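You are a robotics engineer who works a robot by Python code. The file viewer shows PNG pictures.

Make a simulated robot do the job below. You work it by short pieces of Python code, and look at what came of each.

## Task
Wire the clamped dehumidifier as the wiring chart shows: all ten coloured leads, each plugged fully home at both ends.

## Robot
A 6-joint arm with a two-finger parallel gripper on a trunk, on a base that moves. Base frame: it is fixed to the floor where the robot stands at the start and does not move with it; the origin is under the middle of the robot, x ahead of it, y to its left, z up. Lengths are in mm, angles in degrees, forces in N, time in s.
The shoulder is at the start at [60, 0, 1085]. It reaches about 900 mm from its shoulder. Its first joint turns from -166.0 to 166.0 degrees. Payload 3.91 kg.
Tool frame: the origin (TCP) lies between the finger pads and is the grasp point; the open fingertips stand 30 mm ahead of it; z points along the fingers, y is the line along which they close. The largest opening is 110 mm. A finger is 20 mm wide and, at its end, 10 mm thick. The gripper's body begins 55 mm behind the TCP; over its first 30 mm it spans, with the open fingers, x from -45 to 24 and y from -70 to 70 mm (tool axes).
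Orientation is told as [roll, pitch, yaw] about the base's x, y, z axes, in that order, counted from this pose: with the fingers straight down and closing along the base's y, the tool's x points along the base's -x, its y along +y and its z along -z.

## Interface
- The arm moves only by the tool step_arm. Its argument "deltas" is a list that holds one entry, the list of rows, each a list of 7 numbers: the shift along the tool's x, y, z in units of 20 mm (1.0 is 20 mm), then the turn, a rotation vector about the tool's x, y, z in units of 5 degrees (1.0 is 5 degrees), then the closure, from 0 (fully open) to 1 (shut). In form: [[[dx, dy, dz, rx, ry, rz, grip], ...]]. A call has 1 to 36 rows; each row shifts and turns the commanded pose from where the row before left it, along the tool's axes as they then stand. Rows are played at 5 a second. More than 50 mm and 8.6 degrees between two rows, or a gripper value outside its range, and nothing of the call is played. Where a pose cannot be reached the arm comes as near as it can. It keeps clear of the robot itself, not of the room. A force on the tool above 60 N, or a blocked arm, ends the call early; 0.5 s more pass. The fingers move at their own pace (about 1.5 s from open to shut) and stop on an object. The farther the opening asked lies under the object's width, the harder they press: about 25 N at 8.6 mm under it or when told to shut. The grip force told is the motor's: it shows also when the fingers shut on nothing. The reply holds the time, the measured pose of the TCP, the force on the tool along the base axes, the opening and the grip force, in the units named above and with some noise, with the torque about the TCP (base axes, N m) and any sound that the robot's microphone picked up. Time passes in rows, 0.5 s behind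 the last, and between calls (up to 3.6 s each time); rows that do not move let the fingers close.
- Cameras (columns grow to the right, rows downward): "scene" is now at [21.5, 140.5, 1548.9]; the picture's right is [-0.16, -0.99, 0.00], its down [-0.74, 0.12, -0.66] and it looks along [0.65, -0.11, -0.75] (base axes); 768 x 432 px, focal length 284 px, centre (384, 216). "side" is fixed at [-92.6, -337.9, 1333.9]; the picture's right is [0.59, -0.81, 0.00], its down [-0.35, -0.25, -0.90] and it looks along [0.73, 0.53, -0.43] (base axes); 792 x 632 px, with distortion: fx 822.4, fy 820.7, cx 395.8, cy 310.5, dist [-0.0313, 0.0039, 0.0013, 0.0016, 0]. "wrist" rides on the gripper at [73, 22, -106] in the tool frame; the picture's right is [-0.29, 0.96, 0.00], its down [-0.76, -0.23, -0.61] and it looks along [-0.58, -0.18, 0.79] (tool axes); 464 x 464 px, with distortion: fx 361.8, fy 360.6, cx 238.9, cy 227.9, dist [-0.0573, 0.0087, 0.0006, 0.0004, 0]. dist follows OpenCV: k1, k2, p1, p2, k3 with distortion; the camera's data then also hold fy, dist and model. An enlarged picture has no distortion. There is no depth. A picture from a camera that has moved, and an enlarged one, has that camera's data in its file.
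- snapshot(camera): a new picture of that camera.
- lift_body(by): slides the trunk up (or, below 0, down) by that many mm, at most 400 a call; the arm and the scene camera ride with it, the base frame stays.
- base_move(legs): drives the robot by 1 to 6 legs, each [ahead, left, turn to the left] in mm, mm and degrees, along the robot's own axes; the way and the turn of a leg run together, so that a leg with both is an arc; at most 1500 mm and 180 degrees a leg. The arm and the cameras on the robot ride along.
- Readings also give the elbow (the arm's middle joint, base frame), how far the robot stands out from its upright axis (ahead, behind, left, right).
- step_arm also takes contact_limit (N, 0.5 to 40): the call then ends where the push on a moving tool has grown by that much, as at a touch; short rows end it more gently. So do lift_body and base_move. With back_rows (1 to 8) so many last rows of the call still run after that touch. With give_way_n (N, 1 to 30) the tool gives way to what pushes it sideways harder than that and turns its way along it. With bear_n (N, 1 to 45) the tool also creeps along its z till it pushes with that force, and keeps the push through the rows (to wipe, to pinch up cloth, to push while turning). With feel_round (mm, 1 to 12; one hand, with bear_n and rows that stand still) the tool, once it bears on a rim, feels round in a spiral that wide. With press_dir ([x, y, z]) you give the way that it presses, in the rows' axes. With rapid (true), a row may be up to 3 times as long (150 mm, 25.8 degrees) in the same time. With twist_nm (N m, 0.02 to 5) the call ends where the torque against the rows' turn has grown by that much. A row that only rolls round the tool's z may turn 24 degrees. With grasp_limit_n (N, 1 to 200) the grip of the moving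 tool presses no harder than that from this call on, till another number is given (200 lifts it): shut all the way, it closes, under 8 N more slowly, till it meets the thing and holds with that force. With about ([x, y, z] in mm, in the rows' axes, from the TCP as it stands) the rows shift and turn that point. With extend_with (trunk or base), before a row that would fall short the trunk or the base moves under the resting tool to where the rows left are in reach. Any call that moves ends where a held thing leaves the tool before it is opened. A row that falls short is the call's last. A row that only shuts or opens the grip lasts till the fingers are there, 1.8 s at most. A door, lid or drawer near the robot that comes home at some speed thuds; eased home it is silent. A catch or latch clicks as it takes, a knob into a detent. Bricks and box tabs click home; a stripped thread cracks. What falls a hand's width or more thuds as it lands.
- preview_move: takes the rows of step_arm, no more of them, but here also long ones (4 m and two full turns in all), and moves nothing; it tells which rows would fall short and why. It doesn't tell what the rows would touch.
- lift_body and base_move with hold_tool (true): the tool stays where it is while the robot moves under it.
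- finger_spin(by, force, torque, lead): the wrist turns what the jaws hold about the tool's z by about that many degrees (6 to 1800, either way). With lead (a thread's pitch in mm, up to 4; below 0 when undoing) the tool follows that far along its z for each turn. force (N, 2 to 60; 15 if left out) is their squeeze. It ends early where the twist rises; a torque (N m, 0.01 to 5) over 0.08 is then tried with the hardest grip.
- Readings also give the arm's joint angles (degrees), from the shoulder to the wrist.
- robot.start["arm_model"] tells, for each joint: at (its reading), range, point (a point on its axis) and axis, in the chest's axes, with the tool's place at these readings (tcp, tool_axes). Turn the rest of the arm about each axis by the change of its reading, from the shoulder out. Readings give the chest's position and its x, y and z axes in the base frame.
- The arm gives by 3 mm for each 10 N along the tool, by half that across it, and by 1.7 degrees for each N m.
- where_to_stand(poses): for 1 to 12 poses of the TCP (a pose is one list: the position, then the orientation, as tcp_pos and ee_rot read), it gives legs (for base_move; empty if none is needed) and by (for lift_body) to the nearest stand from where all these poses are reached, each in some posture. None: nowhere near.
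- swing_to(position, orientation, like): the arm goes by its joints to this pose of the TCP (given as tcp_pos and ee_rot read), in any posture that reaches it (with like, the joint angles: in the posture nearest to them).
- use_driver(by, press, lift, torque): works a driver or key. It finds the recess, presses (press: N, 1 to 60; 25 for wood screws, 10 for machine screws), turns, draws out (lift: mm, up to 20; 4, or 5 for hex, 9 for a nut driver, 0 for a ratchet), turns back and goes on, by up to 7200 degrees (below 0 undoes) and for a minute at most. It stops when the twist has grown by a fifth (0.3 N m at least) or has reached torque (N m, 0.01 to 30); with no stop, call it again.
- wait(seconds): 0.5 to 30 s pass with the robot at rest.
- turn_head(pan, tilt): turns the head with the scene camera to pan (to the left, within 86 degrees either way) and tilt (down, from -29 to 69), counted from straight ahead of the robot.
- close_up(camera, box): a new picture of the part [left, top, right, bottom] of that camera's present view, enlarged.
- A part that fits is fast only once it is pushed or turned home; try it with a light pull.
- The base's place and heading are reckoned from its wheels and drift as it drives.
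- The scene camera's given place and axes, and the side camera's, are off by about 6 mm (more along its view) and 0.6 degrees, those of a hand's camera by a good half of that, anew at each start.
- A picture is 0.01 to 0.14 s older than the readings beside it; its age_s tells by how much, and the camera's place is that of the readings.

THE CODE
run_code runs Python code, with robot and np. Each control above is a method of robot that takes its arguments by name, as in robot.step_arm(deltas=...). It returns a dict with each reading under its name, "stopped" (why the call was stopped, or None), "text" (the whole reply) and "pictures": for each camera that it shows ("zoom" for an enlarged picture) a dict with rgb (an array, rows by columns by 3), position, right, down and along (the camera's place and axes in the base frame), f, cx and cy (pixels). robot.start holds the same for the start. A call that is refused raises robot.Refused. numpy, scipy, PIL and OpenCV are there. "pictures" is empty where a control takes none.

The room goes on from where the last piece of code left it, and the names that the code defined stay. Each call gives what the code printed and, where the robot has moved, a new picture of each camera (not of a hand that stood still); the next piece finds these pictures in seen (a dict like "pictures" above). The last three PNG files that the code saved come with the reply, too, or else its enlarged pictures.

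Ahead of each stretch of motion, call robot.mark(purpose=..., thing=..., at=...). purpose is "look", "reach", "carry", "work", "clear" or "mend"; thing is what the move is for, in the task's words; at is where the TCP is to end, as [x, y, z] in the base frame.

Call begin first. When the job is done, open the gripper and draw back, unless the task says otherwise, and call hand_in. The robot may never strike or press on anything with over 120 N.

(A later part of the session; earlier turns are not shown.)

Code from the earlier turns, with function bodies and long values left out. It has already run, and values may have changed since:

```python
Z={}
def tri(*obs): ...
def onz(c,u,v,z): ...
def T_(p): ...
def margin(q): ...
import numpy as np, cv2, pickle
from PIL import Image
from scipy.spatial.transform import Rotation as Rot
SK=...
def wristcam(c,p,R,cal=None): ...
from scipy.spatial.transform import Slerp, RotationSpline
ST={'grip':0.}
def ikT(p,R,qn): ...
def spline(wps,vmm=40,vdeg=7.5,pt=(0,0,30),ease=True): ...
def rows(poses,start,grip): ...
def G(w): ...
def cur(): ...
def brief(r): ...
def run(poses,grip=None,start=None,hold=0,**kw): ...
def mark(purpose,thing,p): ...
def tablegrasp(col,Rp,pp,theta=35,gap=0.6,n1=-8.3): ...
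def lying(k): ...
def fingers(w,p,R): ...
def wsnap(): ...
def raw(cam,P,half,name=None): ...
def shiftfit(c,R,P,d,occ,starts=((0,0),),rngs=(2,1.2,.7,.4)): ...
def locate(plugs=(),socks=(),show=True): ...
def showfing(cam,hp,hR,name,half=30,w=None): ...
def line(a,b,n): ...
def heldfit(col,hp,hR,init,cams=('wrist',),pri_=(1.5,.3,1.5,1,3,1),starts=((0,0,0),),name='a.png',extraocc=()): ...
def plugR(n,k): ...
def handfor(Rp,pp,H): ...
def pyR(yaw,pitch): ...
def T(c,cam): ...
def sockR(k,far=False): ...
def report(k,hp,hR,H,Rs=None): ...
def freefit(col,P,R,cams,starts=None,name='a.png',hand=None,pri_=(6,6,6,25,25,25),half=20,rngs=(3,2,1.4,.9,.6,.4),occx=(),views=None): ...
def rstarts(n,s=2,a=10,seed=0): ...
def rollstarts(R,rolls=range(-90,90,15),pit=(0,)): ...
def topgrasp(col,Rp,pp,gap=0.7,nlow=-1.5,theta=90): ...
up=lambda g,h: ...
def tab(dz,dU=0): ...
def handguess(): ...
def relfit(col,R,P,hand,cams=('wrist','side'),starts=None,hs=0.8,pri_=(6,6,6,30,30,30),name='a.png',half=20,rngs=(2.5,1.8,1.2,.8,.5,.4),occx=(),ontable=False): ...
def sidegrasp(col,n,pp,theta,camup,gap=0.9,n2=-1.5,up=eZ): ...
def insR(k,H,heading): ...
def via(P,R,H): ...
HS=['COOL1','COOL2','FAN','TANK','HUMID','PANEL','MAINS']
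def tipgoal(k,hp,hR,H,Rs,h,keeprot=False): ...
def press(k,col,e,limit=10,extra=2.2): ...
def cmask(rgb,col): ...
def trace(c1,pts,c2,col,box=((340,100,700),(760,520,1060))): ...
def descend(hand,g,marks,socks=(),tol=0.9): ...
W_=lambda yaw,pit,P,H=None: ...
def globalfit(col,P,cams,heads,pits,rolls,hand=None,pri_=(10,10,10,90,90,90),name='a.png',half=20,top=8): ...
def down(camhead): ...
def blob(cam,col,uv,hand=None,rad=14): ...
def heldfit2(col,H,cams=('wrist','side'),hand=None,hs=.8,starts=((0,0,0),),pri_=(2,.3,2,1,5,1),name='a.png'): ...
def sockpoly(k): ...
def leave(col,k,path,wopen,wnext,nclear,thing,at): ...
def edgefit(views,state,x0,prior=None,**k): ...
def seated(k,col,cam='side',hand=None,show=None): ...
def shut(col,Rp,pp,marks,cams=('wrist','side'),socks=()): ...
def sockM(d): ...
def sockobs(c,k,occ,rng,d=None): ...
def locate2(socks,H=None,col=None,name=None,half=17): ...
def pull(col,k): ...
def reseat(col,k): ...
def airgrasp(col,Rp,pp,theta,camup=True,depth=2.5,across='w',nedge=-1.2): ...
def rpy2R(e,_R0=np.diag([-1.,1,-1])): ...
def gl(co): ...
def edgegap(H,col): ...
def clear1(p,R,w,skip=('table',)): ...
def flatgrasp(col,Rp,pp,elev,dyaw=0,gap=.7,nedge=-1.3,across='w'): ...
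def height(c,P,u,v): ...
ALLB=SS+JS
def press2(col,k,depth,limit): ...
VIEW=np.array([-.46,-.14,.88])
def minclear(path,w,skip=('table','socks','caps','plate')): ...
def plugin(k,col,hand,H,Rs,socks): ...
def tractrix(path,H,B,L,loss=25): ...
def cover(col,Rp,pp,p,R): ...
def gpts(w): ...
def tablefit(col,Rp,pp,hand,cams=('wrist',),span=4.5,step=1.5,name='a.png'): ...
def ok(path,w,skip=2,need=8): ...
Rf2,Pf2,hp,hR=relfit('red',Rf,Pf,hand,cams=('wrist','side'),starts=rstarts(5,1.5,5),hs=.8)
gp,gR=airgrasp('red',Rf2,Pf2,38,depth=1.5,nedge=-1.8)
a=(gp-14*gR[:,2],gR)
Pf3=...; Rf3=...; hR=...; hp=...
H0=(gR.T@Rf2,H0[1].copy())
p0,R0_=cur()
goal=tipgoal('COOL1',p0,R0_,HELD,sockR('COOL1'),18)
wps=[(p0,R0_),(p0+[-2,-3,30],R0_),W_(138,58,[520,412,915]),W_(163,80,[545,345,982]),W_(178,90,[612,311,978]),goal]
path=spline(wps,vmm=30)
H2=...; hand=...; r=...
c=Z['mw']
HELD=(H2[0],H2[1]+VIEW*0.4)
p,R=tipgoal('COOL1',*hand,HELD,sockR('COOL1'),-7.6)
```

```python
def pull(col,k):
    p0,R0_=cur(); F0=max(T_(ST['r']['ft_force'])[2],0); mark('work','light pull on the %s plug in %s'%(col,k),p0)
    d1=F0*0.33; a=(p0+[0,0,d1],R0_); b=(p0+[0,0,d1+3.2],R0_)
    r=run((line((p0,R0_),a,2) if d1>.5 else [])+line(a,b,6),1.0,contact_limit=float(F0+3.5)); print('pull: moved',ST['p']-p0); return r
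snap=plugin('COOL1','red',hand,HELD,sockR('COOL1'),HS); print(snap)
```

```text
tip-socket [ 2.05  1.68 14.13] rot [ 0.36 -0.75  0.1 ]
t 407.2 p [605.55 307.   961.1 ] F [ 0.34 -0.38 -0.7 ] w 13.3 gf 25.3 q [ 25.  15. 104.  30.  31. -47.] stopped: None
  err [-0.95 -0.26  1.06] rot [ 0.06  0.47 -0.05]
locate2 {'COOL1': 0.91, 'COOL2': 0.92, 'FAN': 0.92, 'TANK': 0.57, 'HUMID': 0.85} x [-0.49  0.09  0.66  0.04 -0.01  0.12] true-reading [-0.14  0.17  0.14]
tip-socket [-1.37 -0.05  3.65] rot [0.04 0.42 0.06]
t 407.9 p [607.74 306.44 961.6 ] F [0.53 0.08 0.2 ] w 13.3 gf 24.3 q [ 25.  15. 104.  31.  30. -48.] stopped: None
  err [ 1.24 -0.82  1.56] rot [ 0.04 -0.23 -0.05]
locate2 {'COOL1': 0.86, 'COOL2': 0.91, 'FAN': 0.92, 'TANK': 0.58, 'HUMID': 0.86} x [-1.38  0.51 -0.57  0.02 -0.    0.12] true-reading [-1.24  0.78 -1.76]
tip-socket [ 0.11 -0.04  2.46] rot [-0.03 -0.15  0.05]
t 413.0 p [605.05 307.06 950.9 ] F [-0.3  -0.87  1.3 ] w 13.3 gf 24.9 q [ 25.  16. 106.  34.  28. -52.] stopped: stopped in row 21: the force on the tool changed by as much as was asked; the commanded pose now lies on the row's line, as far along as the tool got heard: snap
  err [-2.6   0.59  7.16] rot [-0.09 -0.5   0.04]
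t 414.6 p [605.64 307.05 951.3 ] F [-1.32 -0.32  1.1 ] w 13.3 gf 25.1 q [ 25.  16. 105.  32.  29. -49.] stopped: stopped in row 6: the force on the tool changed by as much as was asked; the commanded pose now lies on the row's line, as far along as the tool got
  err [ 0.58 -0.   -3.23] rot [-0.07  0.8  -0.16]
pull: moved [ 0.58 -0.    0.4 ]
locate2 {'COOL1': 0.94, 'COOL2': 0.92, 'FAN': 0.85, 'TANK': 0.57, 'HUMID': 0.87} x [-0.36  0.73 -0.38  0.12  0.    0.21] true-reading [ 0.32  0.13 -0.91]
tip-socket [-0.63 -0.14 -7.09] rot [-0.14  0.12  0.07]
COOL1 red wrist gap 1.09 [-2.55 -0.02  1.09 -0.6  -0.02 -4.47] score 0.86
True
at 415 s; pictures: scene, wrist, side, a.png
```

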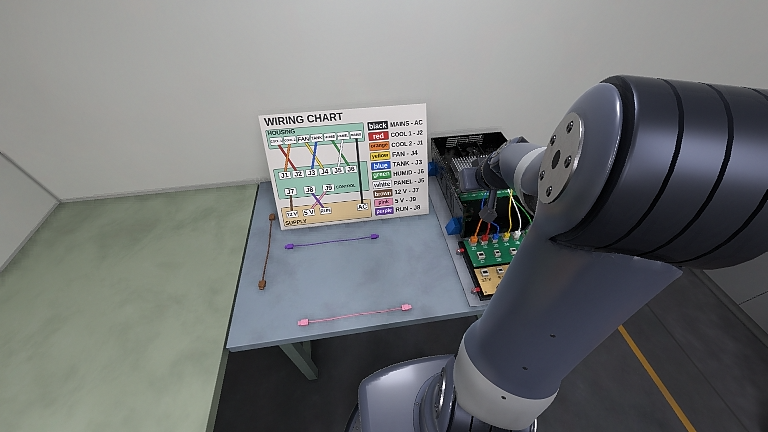

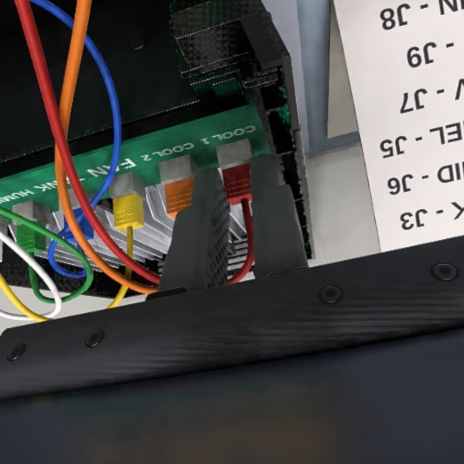

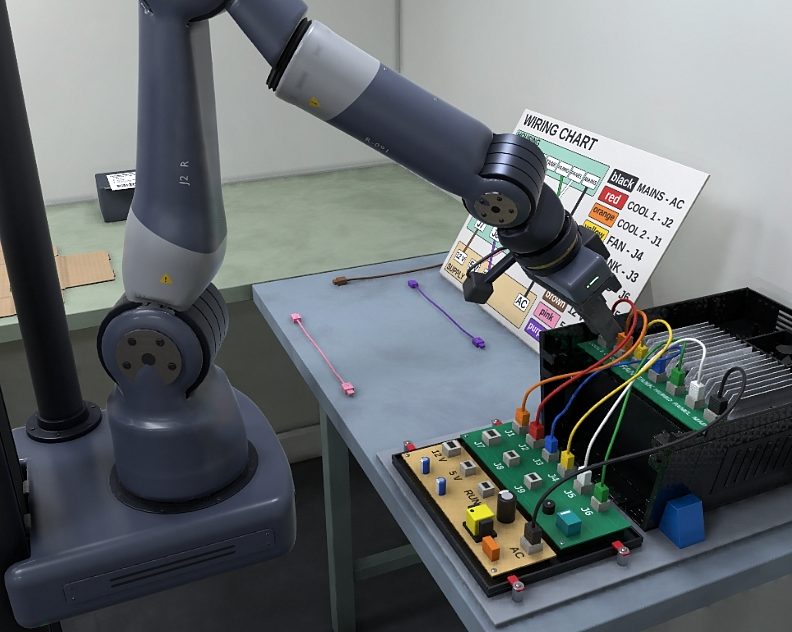

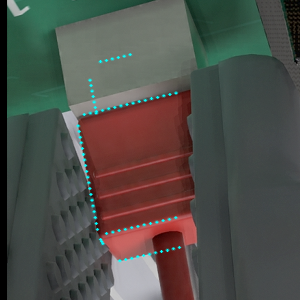

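```python
def Hfor(col,th):
    p,R=airgrasp(col,np.eye(3),np.zeros(3),th,depth=1.); return R.T,R.T@(-p)
for k,col in (('J8','purple'),('RUN','purple'),('5V','pink'),('J9','pink'),('J7','brown'),('12V','brown')):
    for th in (30,36,42,48,55):
        H=Hfor(col,th); p,R=handfor(sockR(k),SK[k],H); q=ikT(p,R,np.array([50,15,130,70,35,-110.]))
        print(k,th,None if q is None else (np.round(q).tolist(),round(margin(q))),{a:b for a,b in clear1(p,R,17).items() if a not in('socks','boards')})
Rp,pp=lying('purpleA')
for dy in (0,4,8):
    p,R,nk,_=flatgrasp('purple',Rp,pp,35,dy); q=ikT(p,R,np.array([-30,45,80,-40,80,-30.])); print(dy,np.round(q),clear1(p,R,20))
```

```text
J8 30 ([46.0, 15.0, 123.0, 48.0, 29.0, -86.0], 29) {}
J8 36 ([49.0, 16.0, 126.0, 66.0, 29.0, -106.0], 26) {}
J8 42 ([53.0, 17.0, 129.0, 82.0, 32.0, -124.0], 23) {}
J8 48 ([56.0, 19.0, 131.0, 93.0, 38.0, -138.0], 21) {}
J8 55 ([59.0, 23.0, 133.0, 103.0, 46.0, -151.0], 19) {}
RUN 30 ([57.0, 15.0, 124.0, 50.0, 33.0, -98.0], 28) {'caps': (12.9, 'tip'), 'plate': (22.7, 'tip')}
RUN 36 ([61.0, 16.0, 127.0, 64.0, 35.0, -114.0], 25) {'caps': (12.4, 'finger'), 'plate': (22.6, 'tip')}
RUN 42 ([65.0, 18.0, 129.0, 75.0, 39.0, -129.0], 23) {'caps': (11.1, 'finger'), 'plate': (22.9, 'tip')}
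RUN 48 ([69.0, 21.0, 131.0, 84.0, 44.0, -141.0], 21) {'caps': (10.0, 'finger'), 'plate': (23.8, 'tip')}
RUN 55 ([73.0, 25.0, 132.0, 91.0, 51.0, -152.0], 20) {'caps': (9.4, 'finger')}
5V 30 ([52.0, 11.0, 130.0, 52.0, 30.0, -96.0], 22) {'caps': (16.2, 'tip'), 'plate': (22.7, 'tip')}
5V 36 ([56.0, 12.0, 132.0, 68.0, 32.0, -114.0], 20) {'caps': (15.0, 'tip'), 'plate': (22.6, 'tip')}
5V 42 ([61.0, 15.0, 135.0, 81.0, 36.0, -131.0], 17) {'caps': (13.9, 'finger'), 'plate': (23.0, 'tip')}
5V 48 ([65.0, 18.0, 136.0, 90.0, 42.0, -144.0], 16) {'caps': (12.4, 'finger'), 'plate': (23.8, 'tip')}
5V 55 ([69.0, 23.0, 138.0, 97.0, 50.0, -156.0], 14) {'caps': (11.5, 'finger')}
J9 30 ([52.0, 19.0, 118.0, 47.0, 32.0, -89.0], 34) {'caps': (15.1, 'tip')}
J9 36 ([55.0, 20.0, 120.0, 62.0, 33.0, -106.0], 32) {'caps': (12.8, 'finger')}
J9 42 ([58.0, 21.0, 123.0, 75.0, 36.0, -121.0], 29) {'caps': (10.9, 'finger')}
J9 48 ([61.0, 23.0, 125.0, 86.0, 40.0, -134.0], 27) {'caps': (9.4, 'finger')}
J9 55 ([64.0, 26.0, 127.0, 95.0, 47.0, -146.0], 25) {'caps': (8.7, 'finger')}
J7 30 ([39.0, 11.0, 128.0, 48.0, 25.0, -80.0], 24) {}
J7 36 ([42.0, 12.0, 131.0, 70.0, 25.0, -104.0], 21) {}
J7 42 ([45.0, 13.0, 134.0, 89.0, 28.0, -125.0], 18) {}
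J7 48 ([49.0, 15.0, 136.0, 102.0, 35.0, -142.0], 16) {}
J7 55 ([53.0, 20.0, 139.0, 112.0, 44.0, -156.0], 13) {}
12V 30 ([46.0, 7.0, 134.0, 53.0, 26.0, -91.0], 18) {'caps': (17.5, 'tip'), 'plate': (23.9, 'tip'), 'clamps': (18.5, 'tip')}
12V 36 ([50.0, 8.0, 137.0, 72.0, 28.0, -113.0], 15) {'caps': (16.5, 'tip'), 'plate': (24.1, 'tip'), 'clamps': (18.5, 'tip')}
12V 42 ([54.0, 10.0, 140.0, 87.0, 33.0, -131.0], 12) {'caps': (15.8, 'finger'), 'plate': (24.8, 'tip'), 'clamps': (18.9, 'tip')}
12V 48 ([59.0, 14.0, 142.0, 97.0, 40.0, -146.0], 10) {'caps': (14.7, 'finger'), 'clamps': (19.8, 'tip')}
12V 55 ([64.0, 20.0, 144.0, 105.0, 49.0, -161.0], 8) {'caps': (12.3, 'finger'), 'clamps': (19.6, 'tip')}
0 [-34.  55.  75. -43.  88. -39.] {'chart': (3.5, 'body')}
4 [-34.  54.  78. -45.  86. -40.] {'chart': (7.8, 'body')}
8 [-35.  53.  81. -47.  83. -40.] {'chart': (12.3, 'body')}
at 415 s; pictures: none, as the robot has not moved
```

```python
gp,gR,nk,(HR,_)=flatgrasp('purple',Rp,pp,36,6,gap=.6,nedge=-1.4); print(nk,clear1(gp,gR,20))
p0,R0_=cur()
pre=(gp+[-1,0,15]-4*gR[:,2],gR)
a=(p0-24*R0_[:,2]+[0,0,8],R0_)
S=Slerp([0,1],Rot.from_matrix([R0_,gR]))
path=line((p0,R0_),a,2)+spline([a,(a[0]+[-18,8,24],R0_),(np.array([565,430,985.]),S(.45).as_matrix()),(pre[0]+[-10,-16,55],S(.92).as_matrix()),pre],vmm=36)
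if ok(path,20):
    r=leave('red','COOL1',path,16.8,20,4,'purple lead, near plug',gp)
    hand=handguess()
    Rn,Pn,hp,hR=relfit('purple',Rp,pp,hand,cams=('wrist','side'),pri_=(.5,.5,.1,.3,.3,1),hs=1.2,rngs=(2.5,1.5,1.,.6,.4))
    print(hp-ST['p'],Pn-pp); showfing('side',hp,hR,'b.png')
    Image.fromarray(seated('COOL1','red','side')).save('c.png')
```

```text
(np.float64(-8.265826889650677), np.float64(-3.1000000000000227)) {'chart': (10.6, 'body')}
22 rows; q end [-35.  51.  80. -45.  85. -41.] margin 29 max dq [5. 6. 2. 9. 4. 6.] J6 [31. 86.] {'table': (18.0, 'tip', 21), 'chart': (20.4, 'body', 21), 'housing': (25.8, 'tip', 0), 'wallL': (8.2, 'tip', 0), 'socks': (7.9, 'tip', 0)}
clear 20.4
t 416.4 p [ 569.98  318.03 1000.8 ] F [-0.56  0.36  0.2 ] w 16.4 gf 0.2 q [ 26.   6. 107.  27.  37. -44.] stopped: None
  err [-1.41 -0.95 -1.72] rot [ 0.21 -0.5  -0.11]
t 421.0 p [601.96 571.4  841.7 ] F [-0.7  -0.18  0.6 ] w 20.6 gf 0.0 q [-35.  51.  80. -45.  84. -41.] stopped: None
  err [-0.88 -0.42 -0.87] rot [ 0.12 -0.23  0.17]
plug [605.53 541.95 802.6 ] ypr [-91.09   1.08   0.32] hand shift [ 0.71  0.38 -0.45] score [0.81 0.92] []
[ 1.04  0.9  -0.98] [ 0.05 -0.05 -0.  ]
COOL1 red side gap -0.09 [-0.04 -0.62 -0.09  0.74  0.28  1.  ] score 0.77
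at 421 s; pictures: scene, wrist, side, a.png, b.png, c.png
```

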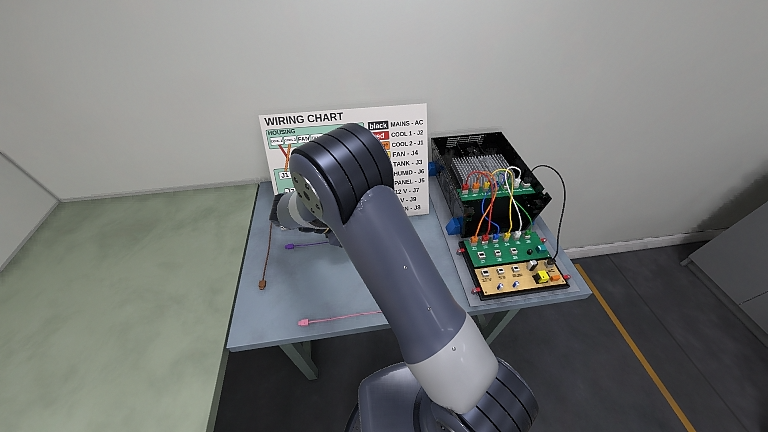

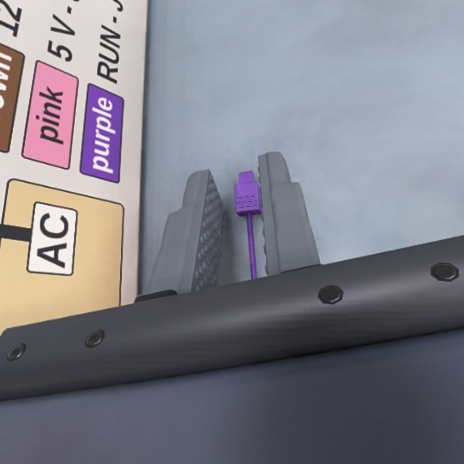

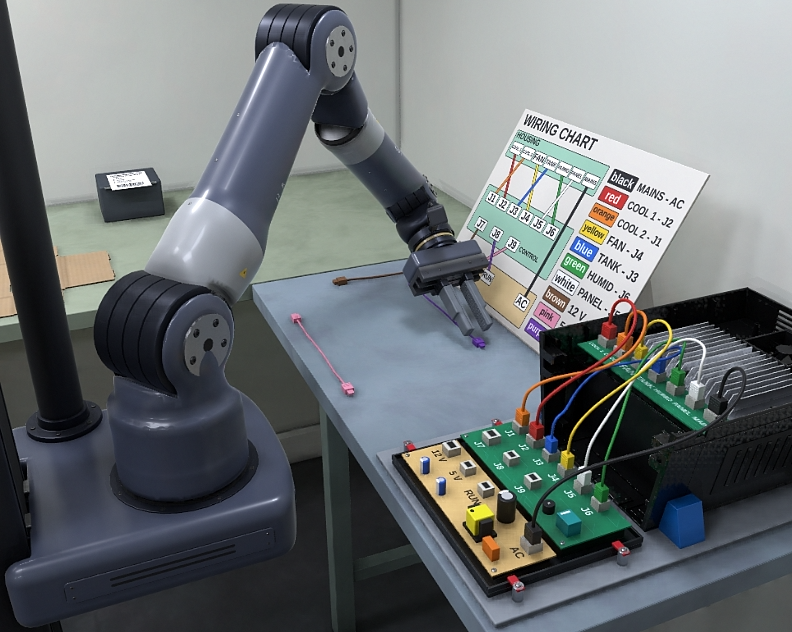

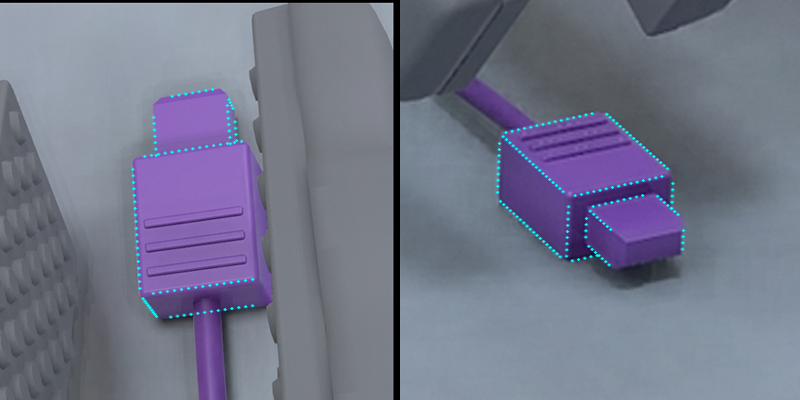

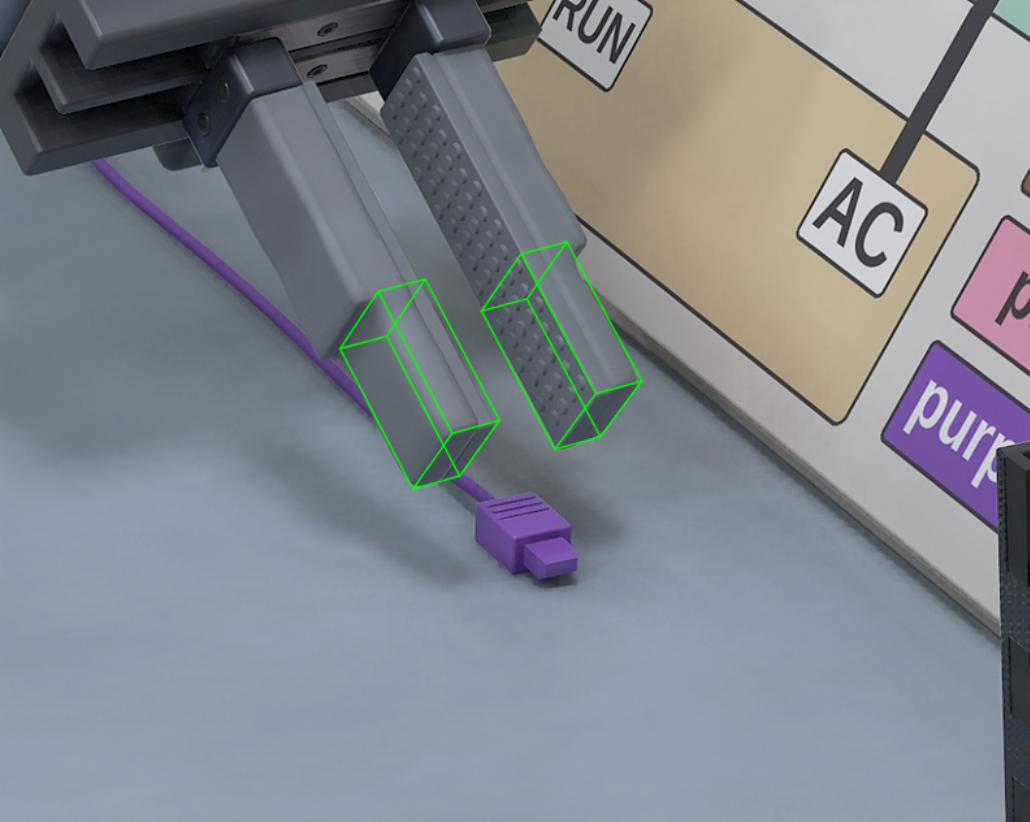

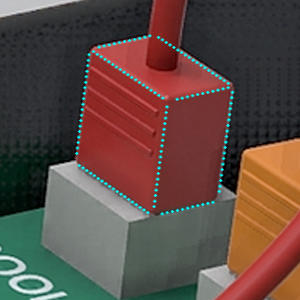

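```python
hp,hR,e=descend((hp,hR),(gp,gR),['purpleA'])
H0=(HR,hR.T@(pp-hp)); print('plug in tool',H0[1],'planned',gR.T@(pp-gp)); edgegap(H0,'purple')
```

```text
t 423.1 p [603.79 567.71 824.8 ] F [-0.17 -0.1   0.  ] w 20.6 gf 0.2 q [-34.  53.  80. -46.  83. -40.] stopped: None
  err [-0.31 -0.87 -0.12] rot [-0.08 -0.3  -0.35]
used ['purpleA'] res 0.009723683265789995 true-reading [ 1.43 -0.07  0.83] [0.12 0.05 0.22]
off [ 1.12 -0.95  0.41] in tool [ 0.94 -1.04  0.59]
plug in tool [-3.57  1.82 34.24] planned [-2.66  0.73 34.83]
finger end stands 0.7 behind the plug face
at 423 s; pictures: scene, wrist, side, 2053_zoom.png
```

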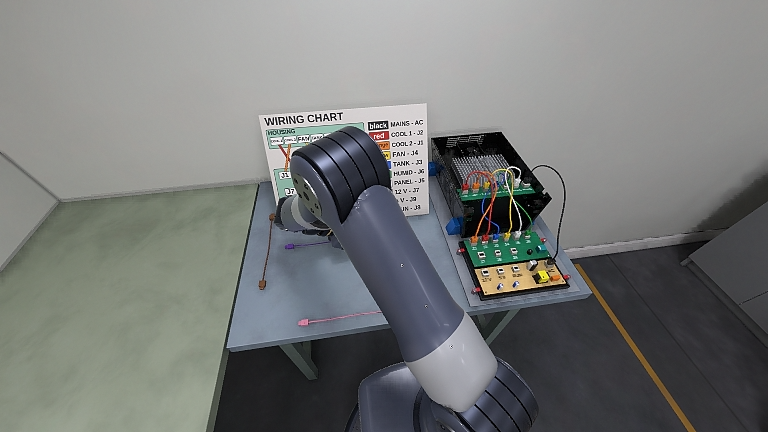

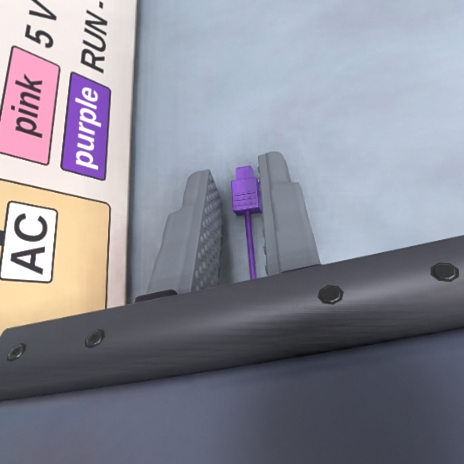

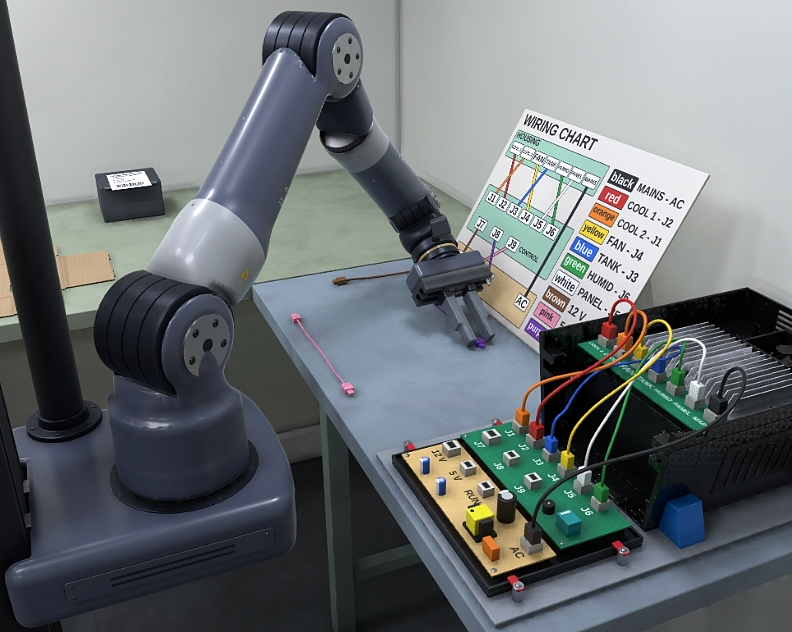

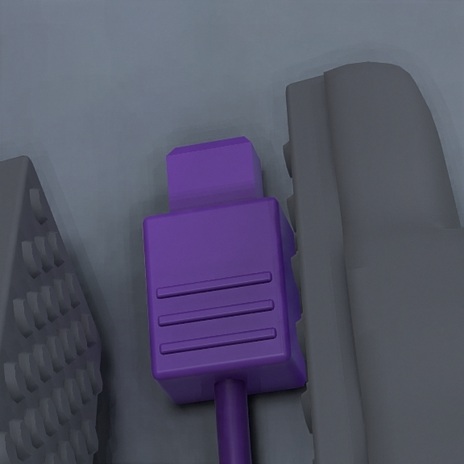

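```python
tg=(hp+np.array([-1.0,0.6,-0.3]),hR)
r=run([tg]*5,1.0,start=(hp,hR))
H0=(HR,gR.T@(pp-gp)); H0[1][1]=0
hand=locate(['purpleB'],show=False) if False else handguess()
HELD=heldfit2('purple',H0,hand=hand,hs=1.,pri_=(1.5,.3,.4,1,2,1),starts=((0,0,0),(1.5,0,0),(-1.5,0,0)))
edgegap(HELD,'purple')
p0,R0_=cur()
goal=tipgoal('J8',p0,R0_,HELD,sockR('J8'),15)
wps=[(p0,R0_),W_(-88,6,[600,538,820]),W_(-108,22,[500,500,842]),W_(-108,40,[432,410,856]),W_(-108,66,[425,315,868]),W_(-150,85,[455,268,868]),goal]
path=spline(wps,vmm=30)
print(ok(path,11)); print(tractrix([(p0,R0_)]+path,HELD,(612,765),208))
```

```text
t 424.2 p [603.64 567.97 824.9 ] F [ 0.31 -0.52 -0.3 ] w 11.0 gf 25.0 q [-34.  53.  80. -46.  83. -40.] stopped: None
  err [-0.58 -0.27 -0.43] rot [-0.13  0.07 -0.18]
held [-2.75  0.12 34.68] theta 34.8 x [-0.18 -0.12  0.02  0.35  1.16  0.48  0.24  0.43  0.17] score [0.75 0.91] [1.66, 1.66]
finger end stands 1.3 behind the plug face
26 rows; q end [ 50.  12. 124.  55.  32. -94.] margin 28 max dq [11.  5.  6.  8.  6. 16.] J6 [32. 83.] {'table': (9.1, 'tip', 0), 'chart': (16.2, 'body', 0), 'boards': (28.8, 'tip', 25), 'caps': (33.6, 'tip', 15), 'socks': (19.7, 'tip', 25)}
clear 28.8
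True
[[612, 757], [611, 744], [609, 728], [604, 709], [596, 687], [585, 666], [571, 643], [556, 619], [541, 595], [526, 572], [514, 549], [502, 525], [492, 501], [484, 480], [479, 467], [477, 458], [475, 450], [474, 445], [473, 440], [472, 437], [472, 434], [472, 432], [472, 431], [472, 430], [472, 430], [472, 430]]
at 424 s; pictures: scene, wrist, side, a.png
```

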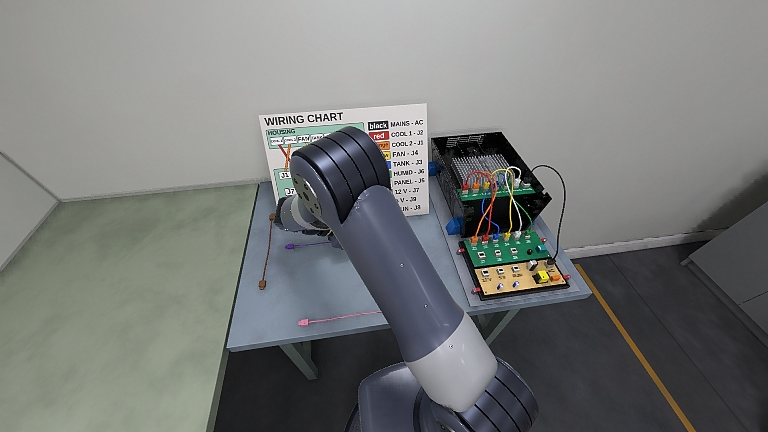

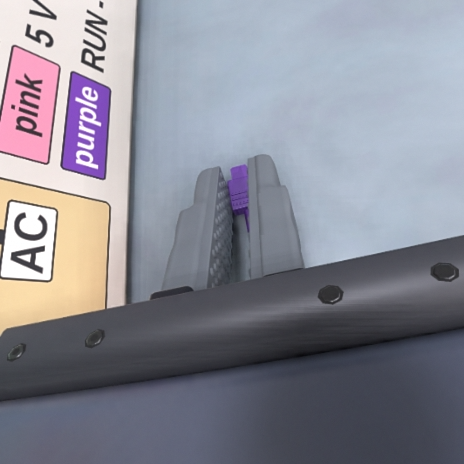

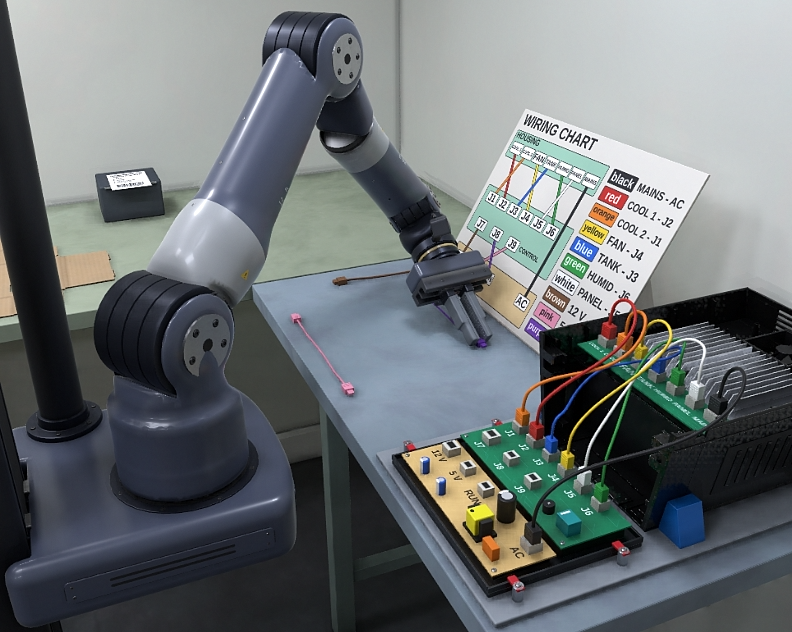

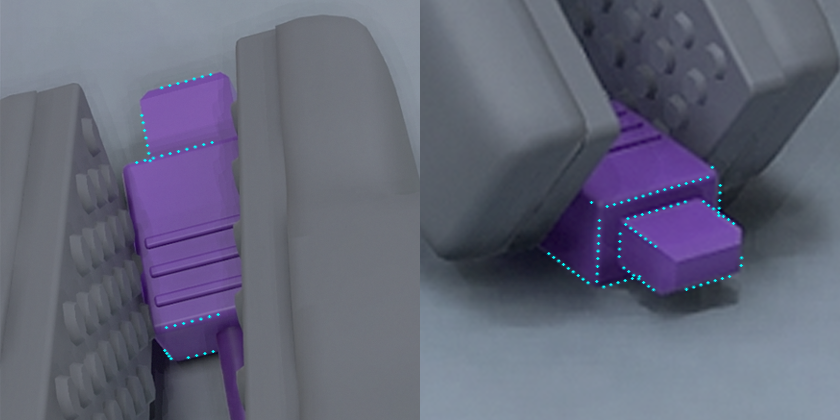

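```python
wps=[(p0,R0_),W_(-88,6,[600,538,820]),W_(-108,20,[490,505,842]),W_(-104,38,[398,420,856]),W_(-100,62,[392,320,868]),W_(-140,84,[442,266,870]),goal]
path=spline(wps,vmm=32)
print(tractrix([(p0,R0_)]+path,HELD,(612,765),208))
if ok(path,11):
    mark('carry','purple plug to J8',goal[0])
    r=run(path,1.0,hold=1)
    hand=locate2(ALLB,HELD,'purple',name='b.png')
    report('J8',*hand,HELD)
```

```text
[[612, 757], [611, 744], [608, 727], [603, 708], [593, 686], [581, 664], [565, 641], [546, 617], [527, 594], [509, 571], [493, 549], [479, 526], [466, 501], [457, 480], [452, 466], [449, 456], [447, 448], [446, 442], [446, 437], [446, 434], [446, 432], [446, 431], [446, 429], [446, 428], [446, 427], [446, 427], [446, 427]]
27 rows; q end [ 50.  12. 124.  55.  32. -94.] margin 27 max dq [13.  6.  6.  7.  6. 18.] J6 [32. 83.] {'table': (9.5, 'tip', 0), 'chart': (16.4, 'body', 0), 'boards': (28.8, 'tip', 26), 'caps': (32.3, 'tip', 15), 'socks': (19.7, 'tip', 26)}
clear 28.8
t 430.6 p [457.11 259.99 886.9 ] F [ 0.03 -0.45  0.9 ] w 11.0 gf 24.9 q [ 50.  12. 124.  54.  33. -92.] stopped: None
  err [0.8 0.7 0.6] rot [0.1  0.23 0.04]
locate2 {'12V': 0.88, '5V': 0.9, 'RUN': 0.84, 'J1': 0.97, 'J2': 0.99, 'J3': 0.89, 'J4': 0.98, 'J5': 0.99, 'J6': 0.99, 'J7': 0.92, 'J8': 0.96, 'J9': 0.99} x [-1.01 -0.67  0.24  0.03  0.09  0.12] true-reading [-0.17 -0.66  0.65]
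tip-socket [ 0.43  0.2  16.12] rot [0.11 0.32 0.22]
at 431 s; pictures: scene, wrist, side, b.png
```

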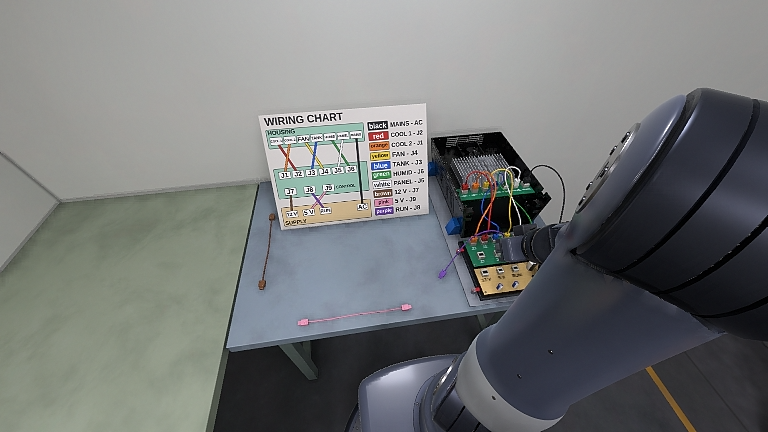

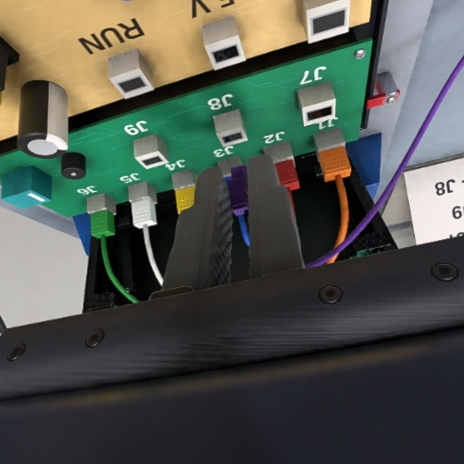

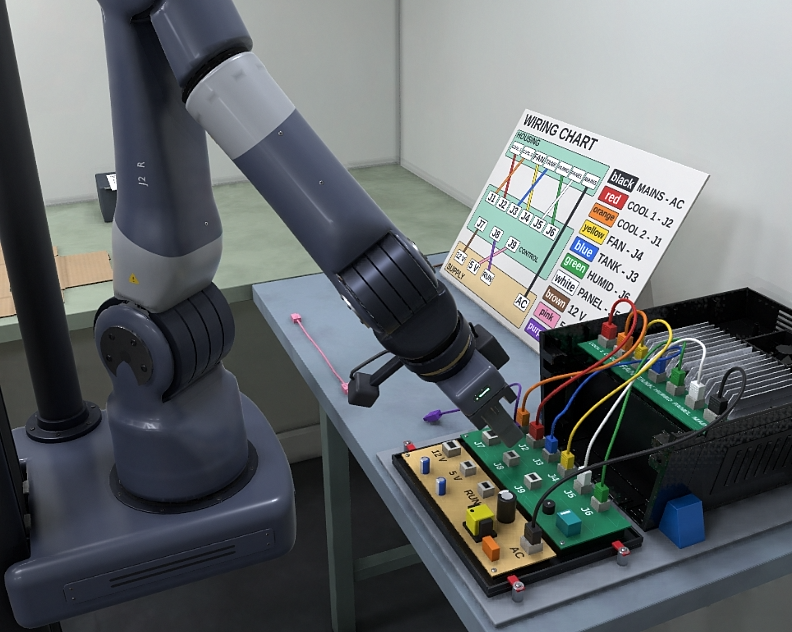

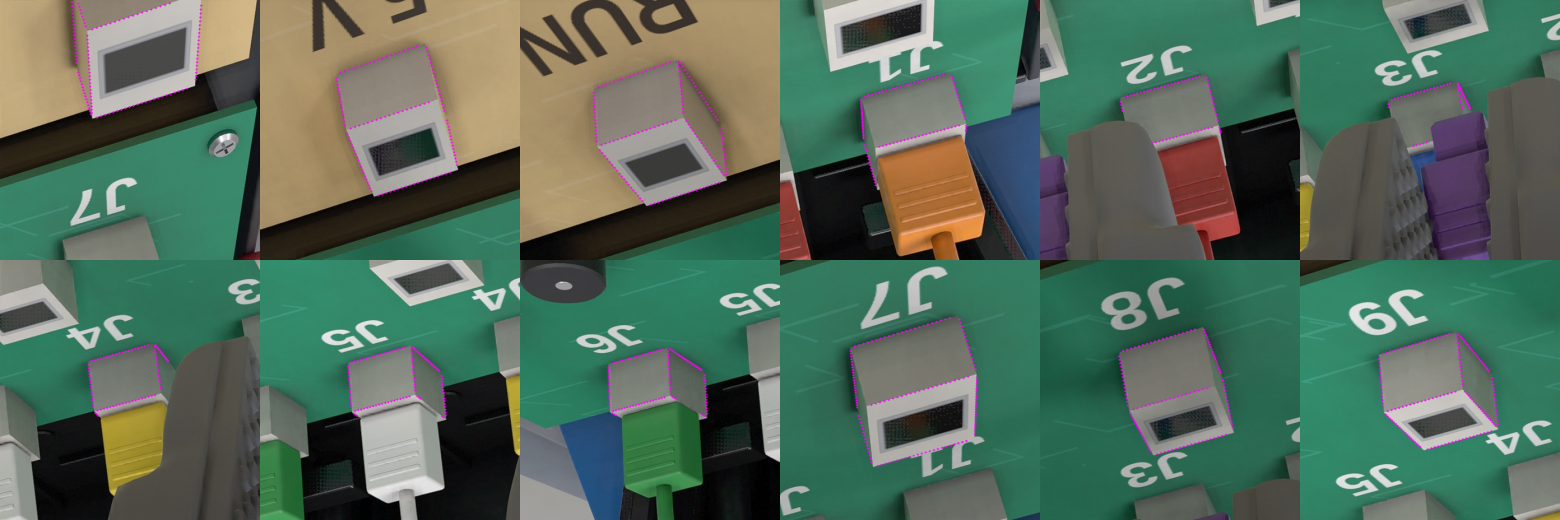

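```python
snap=plugin('J8','purple',hand,HELD,sockR('J8'),ALLB); print(snap)
Image.open('a.png').save('b.png')
P,res=tri(blob('scene','purple',(442,274)),blob('side','purple',(433,417))); print(P,res)
Rf,Pf=globalfit('purple',P,('side','scene'),(105,125,145),(15,35),(-25,0,25),pri_=(6,6,6,40,40,40),top=4)
```

```text
tip-socket [ 0.43  0.2  16.12] rot [0.11 0.32 0.22]
t 431.9 p [454.87 258.67 872.7 ] F [ 0.07 -0.31  0.2 ] w 11.0 gf 24.8 q [ 50.  14. 125.  60.  31. -99.] stopped: None
  err [-1.44 -0.62 -1.2 ] rot [ 0.09 -0.07 -0.36]
locate2 {'12V': 0.85, '5V': 0.9, 'RUN': 0.85, 'J1': 0.98, 'J2': 0.95, 'J4': 0.98, 'J5': 1.0, 'J6': 0.99, 'J7': 0.95, 'J8': 0.87, 'J9': 0.99} x [-0.24  0.15  0.26 -0.01 -0.    0.06] true-reading [ 0.74  0.22 -0.2 ]
tip-socket [-0.62 -0.47  1.25] rot [ 0.04 -0.13 -0.27]
t 435.5 p [457.57 259.8  864.6 ] F [ 0.09  0.05 11.9 ] w 11.0 gf 24.5 q [  50.   16.  126.   65.   30. -105.] stopped: None heard: snap
  err [2.2  0.75 5.95] rot [-0.03 -0.8   0.2 ]
t 437.3 p [457.97 259.92 865.1 ] F [-0.55 -2.41 -3.  ] w 11.0 gf 25.3 q [  49.   16.  126.   62.   29. -102.] stopped: None
  err [ 0.4   0.12 -6.63] rot [-0.06  0.8  -0.26]
pull: moved [0.4  0.12 0.5 ]
locate2 {'12V': 0.86, '5V': 0.89, 'RUN': 0.87, 'J1': 0.97, 'J2': 0.99, 'J5': 1.0, 'J6': 0.99, 'J7': 0.94, 'J8': 0.97, 'J9': 0.99} x [-1.77 -0.3  -0.26 -0.03  0.03 -0.02] true-reading [-1.76 -0.07 -1.12]
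tip-socket [-0.12  0.33 -7.33] rot [-0.11  0.02 -0.44]
J8 purple wrist gap -0.09 [-0.02  0.09 -0.09 -1.44 -0.42 -0.75] score 0.95
True
[460.53 401.49 804.96] [0.3, 0.3]
[0.57 0.39] [458.64 406.05 803.14] [139.72  16.34   2.38] n [-0.73  0.62 -0.28] w [-0.65 -0.75  0.04]
[0.53 0.3 ] [459.26 406.22 803.  ] [125.37  23.05  -3.05] n [-0.53  0.75 -0.39] w [-0.8  -0.6  -0.05]
[0.45 0.35] [458.29 405.76 802.67] [141.18  16.13  10.71] n [-0.75  0.6  -0.28] w [-0.66 -0.73  0.18]
[0.49 0.25] [458.9  406.07 803.13] [117.69  26.29  -6.31] n [-0.42  0.79 -0.44] w [-0.86 -0.5  -0.1 ]
at 437 s; pictures: scene, wrist, side, b.png, a.png
```

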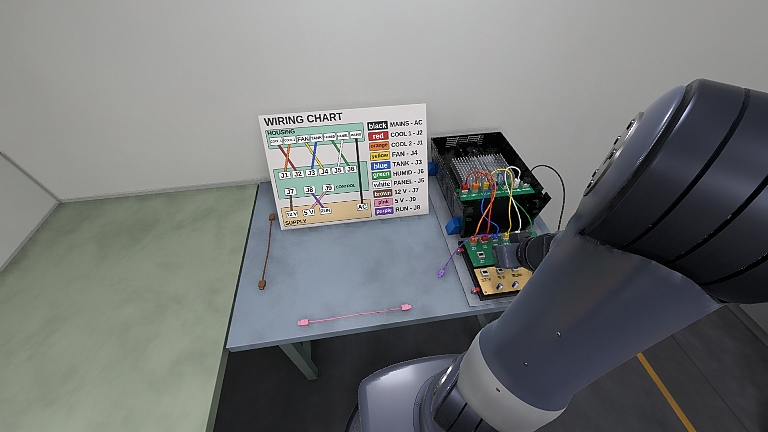

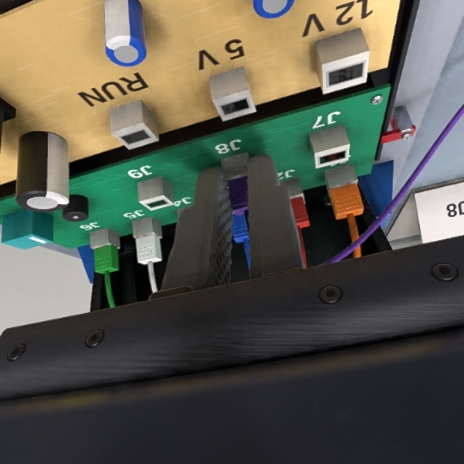

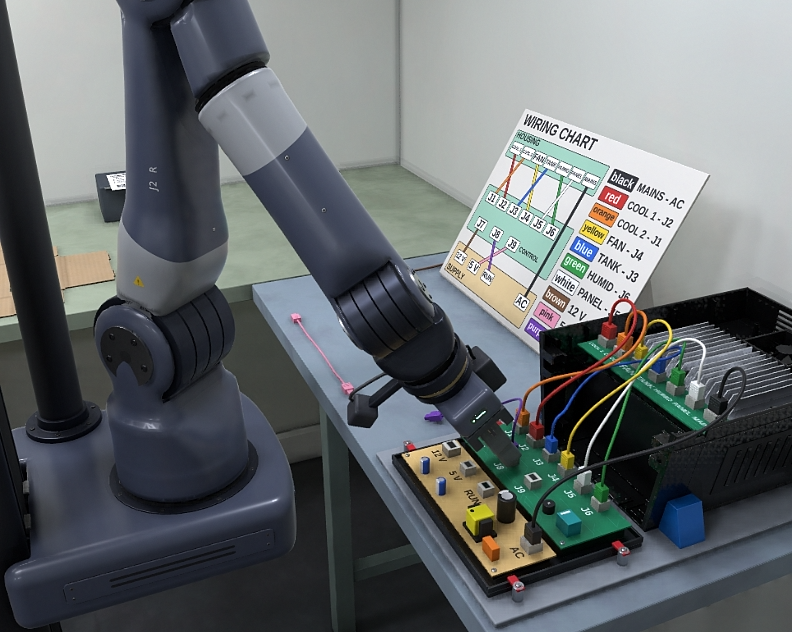

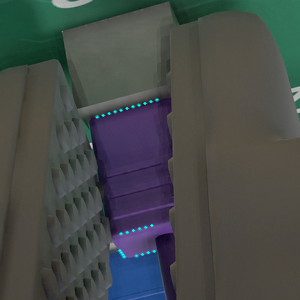

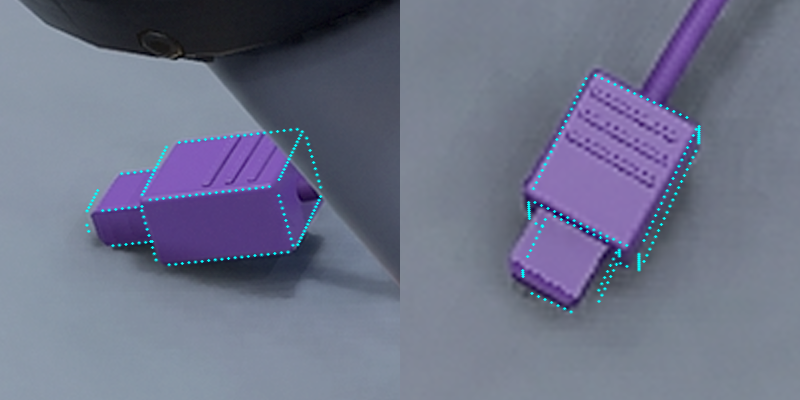

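```python
Rf,Pf=freefit('purple',np.array([458.8,406.1,803.]),pyR(135,18),('side','scene'),starts=rstarts(8,.6,3),rngs=(1.2,.8,.6,.4),name=None)
for dy in (0,-8):
    for el in (55,60,65):
        p,R,nk,_=flatgrasp('purple',Rf,Pf,el,dy); print(dy,el,clear1(p,R,21),clear1(p-22*R[:,2]+[0,0,3],R,21).get('wallL'))
```

```text
free plug at [459.63 406.67 802.63] ypr [134.12  19.02   0.16] score [0.7  0.57] others [1.27, 1.27, 1.26]
0 55 {'wallL': (-15.5, 'wrist'), 'boards': (24.6, 'conn'), 'plate': (14.2, 'tip'), 'socks': (13.8, 'conn')} (-6.7, 'wrist')
0 60 {'wallL': (-5.9, 'wrist'), 'plate': (12.8, 'tip'), 'socks': (16.9, 'conn')} (-3.4, 'conn')
0 65 {'wallL': (5.0, 'wrist'), 'plate': (12.0, 'tip'), 'socks': (22.7, 'conn')} (2.4, 'conn')
-8 55 {'wallL': (-6.3, 'wrist'), 'boards': (24.6, 'conn'), 'plate': (14.6, 'tip'), 'block': (23.8, 'body'), 'socks': (16.7, 'conn')} (1.2, 'wrist')
-8 60 {'wallL': (1.6, 'wrist'), 'plate': (13.8, 'tip'), 'socks': (19.6, 'conn')} (9.4, 'body')
-8 65 {'wallL': (10.4, 'wrist'), 'plate': (12.8, 'tip')} (12.3, 'conn')
at 437 s; pictures: 2155_zoom.png, 2157_zoom.png
```

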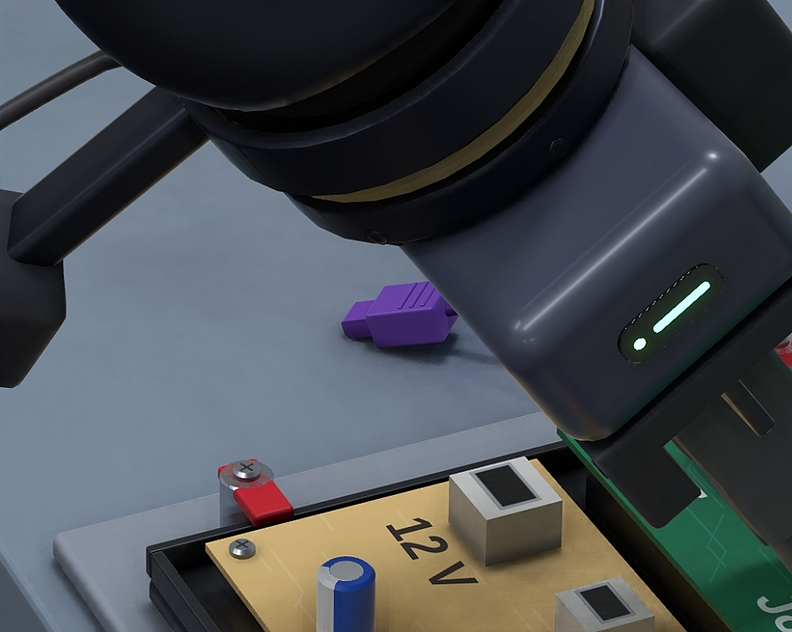

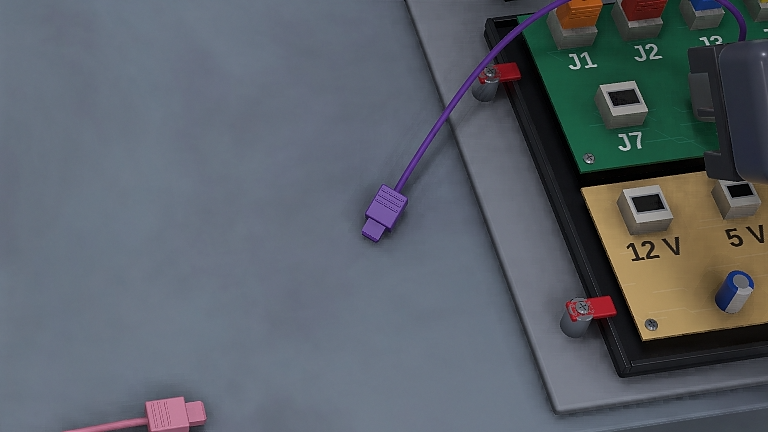

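```python
gp,gR,nk,(HR,_)=flatgrasp('purple',Rf,Pf,66,-9,gap=.6,nedge=-1.3)
p0,R0_=cur()
pre=(gp-22*gR[:,2]+[-2,0,2],gR)
a=(p0-24*R0_[:,2]+[0,0,8],R0_)
S=Slerp([0,1],Rot.from_matrix([R0_,gR]))
path=line((p0,R0_),a,2)+spline([a,(a[0]+[-16,8,20],R0_),(np.array([415,330,925.]),S(.4).as_matrix()),(np.array([445,390,895.]),S(.9).as_matrix()),pre],vmm=32)
if ok(path,21):
    r=leave('purple','J8',path,16,21,4,'purple lead, free plug',gp)
    hand=handguess()
    Rf2,Pf2,hp,hR=relfit('purple',Rf,Pf,hand,cams=('wrist','side'),starts=rstarts(4,1.5,4),hs=1.2,ontable=True,pri_=(2,2,1,10,10,10))
    print(hp-ST['p']); showfing('side',hp,hR,'b.png')
```

```text
16 rows; q end [ 21.  29. 103.  13.  69.  25.] margin 25 max dq [ 5.  7.  3. 12.  5. 20.] J6 [31. 70.] {'table': (22.7, 'tip', 15), 'wallL': (16.7, 'conn', 15), 'boards': (21.4, 'tip', 0), 'plate': (17.8, 'tip', 15), 'socks': (4.6, 'tip', 0)}
clear 16.7
t 439.2 p [423.37 272.45 913.  ] F [ 0.67  0.05 -0.6 ] w 16.0 gf 0.1 q [ 54.   3. 127.  48.  38. -88.] stopped: None
  err [-2.08  0.58 -1.05] rot [-0.32 -0.11  0.07]
t 442.1 p [472.38 382.88 853.3 ] F [0.67 0.05 0.1 ] w 21.0 gf 0.1 q [ 22.  28. 104.  14.  69.  24.] stopped: None
  err [-3.27  0.03  0.23] rot [ 0.08 -0.28  0.36]
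plug [459.82 406.99 802.44] ypr [134.47  19.44  -0.49] hand shift [0.91 0.33 1.23] score [0.82 0.82] [1.64, 1.62, 1.34]
[ 1.55 -0.12  0.17]
at 442 s; pictures: scene, wrist, side, a.png, b.png
```

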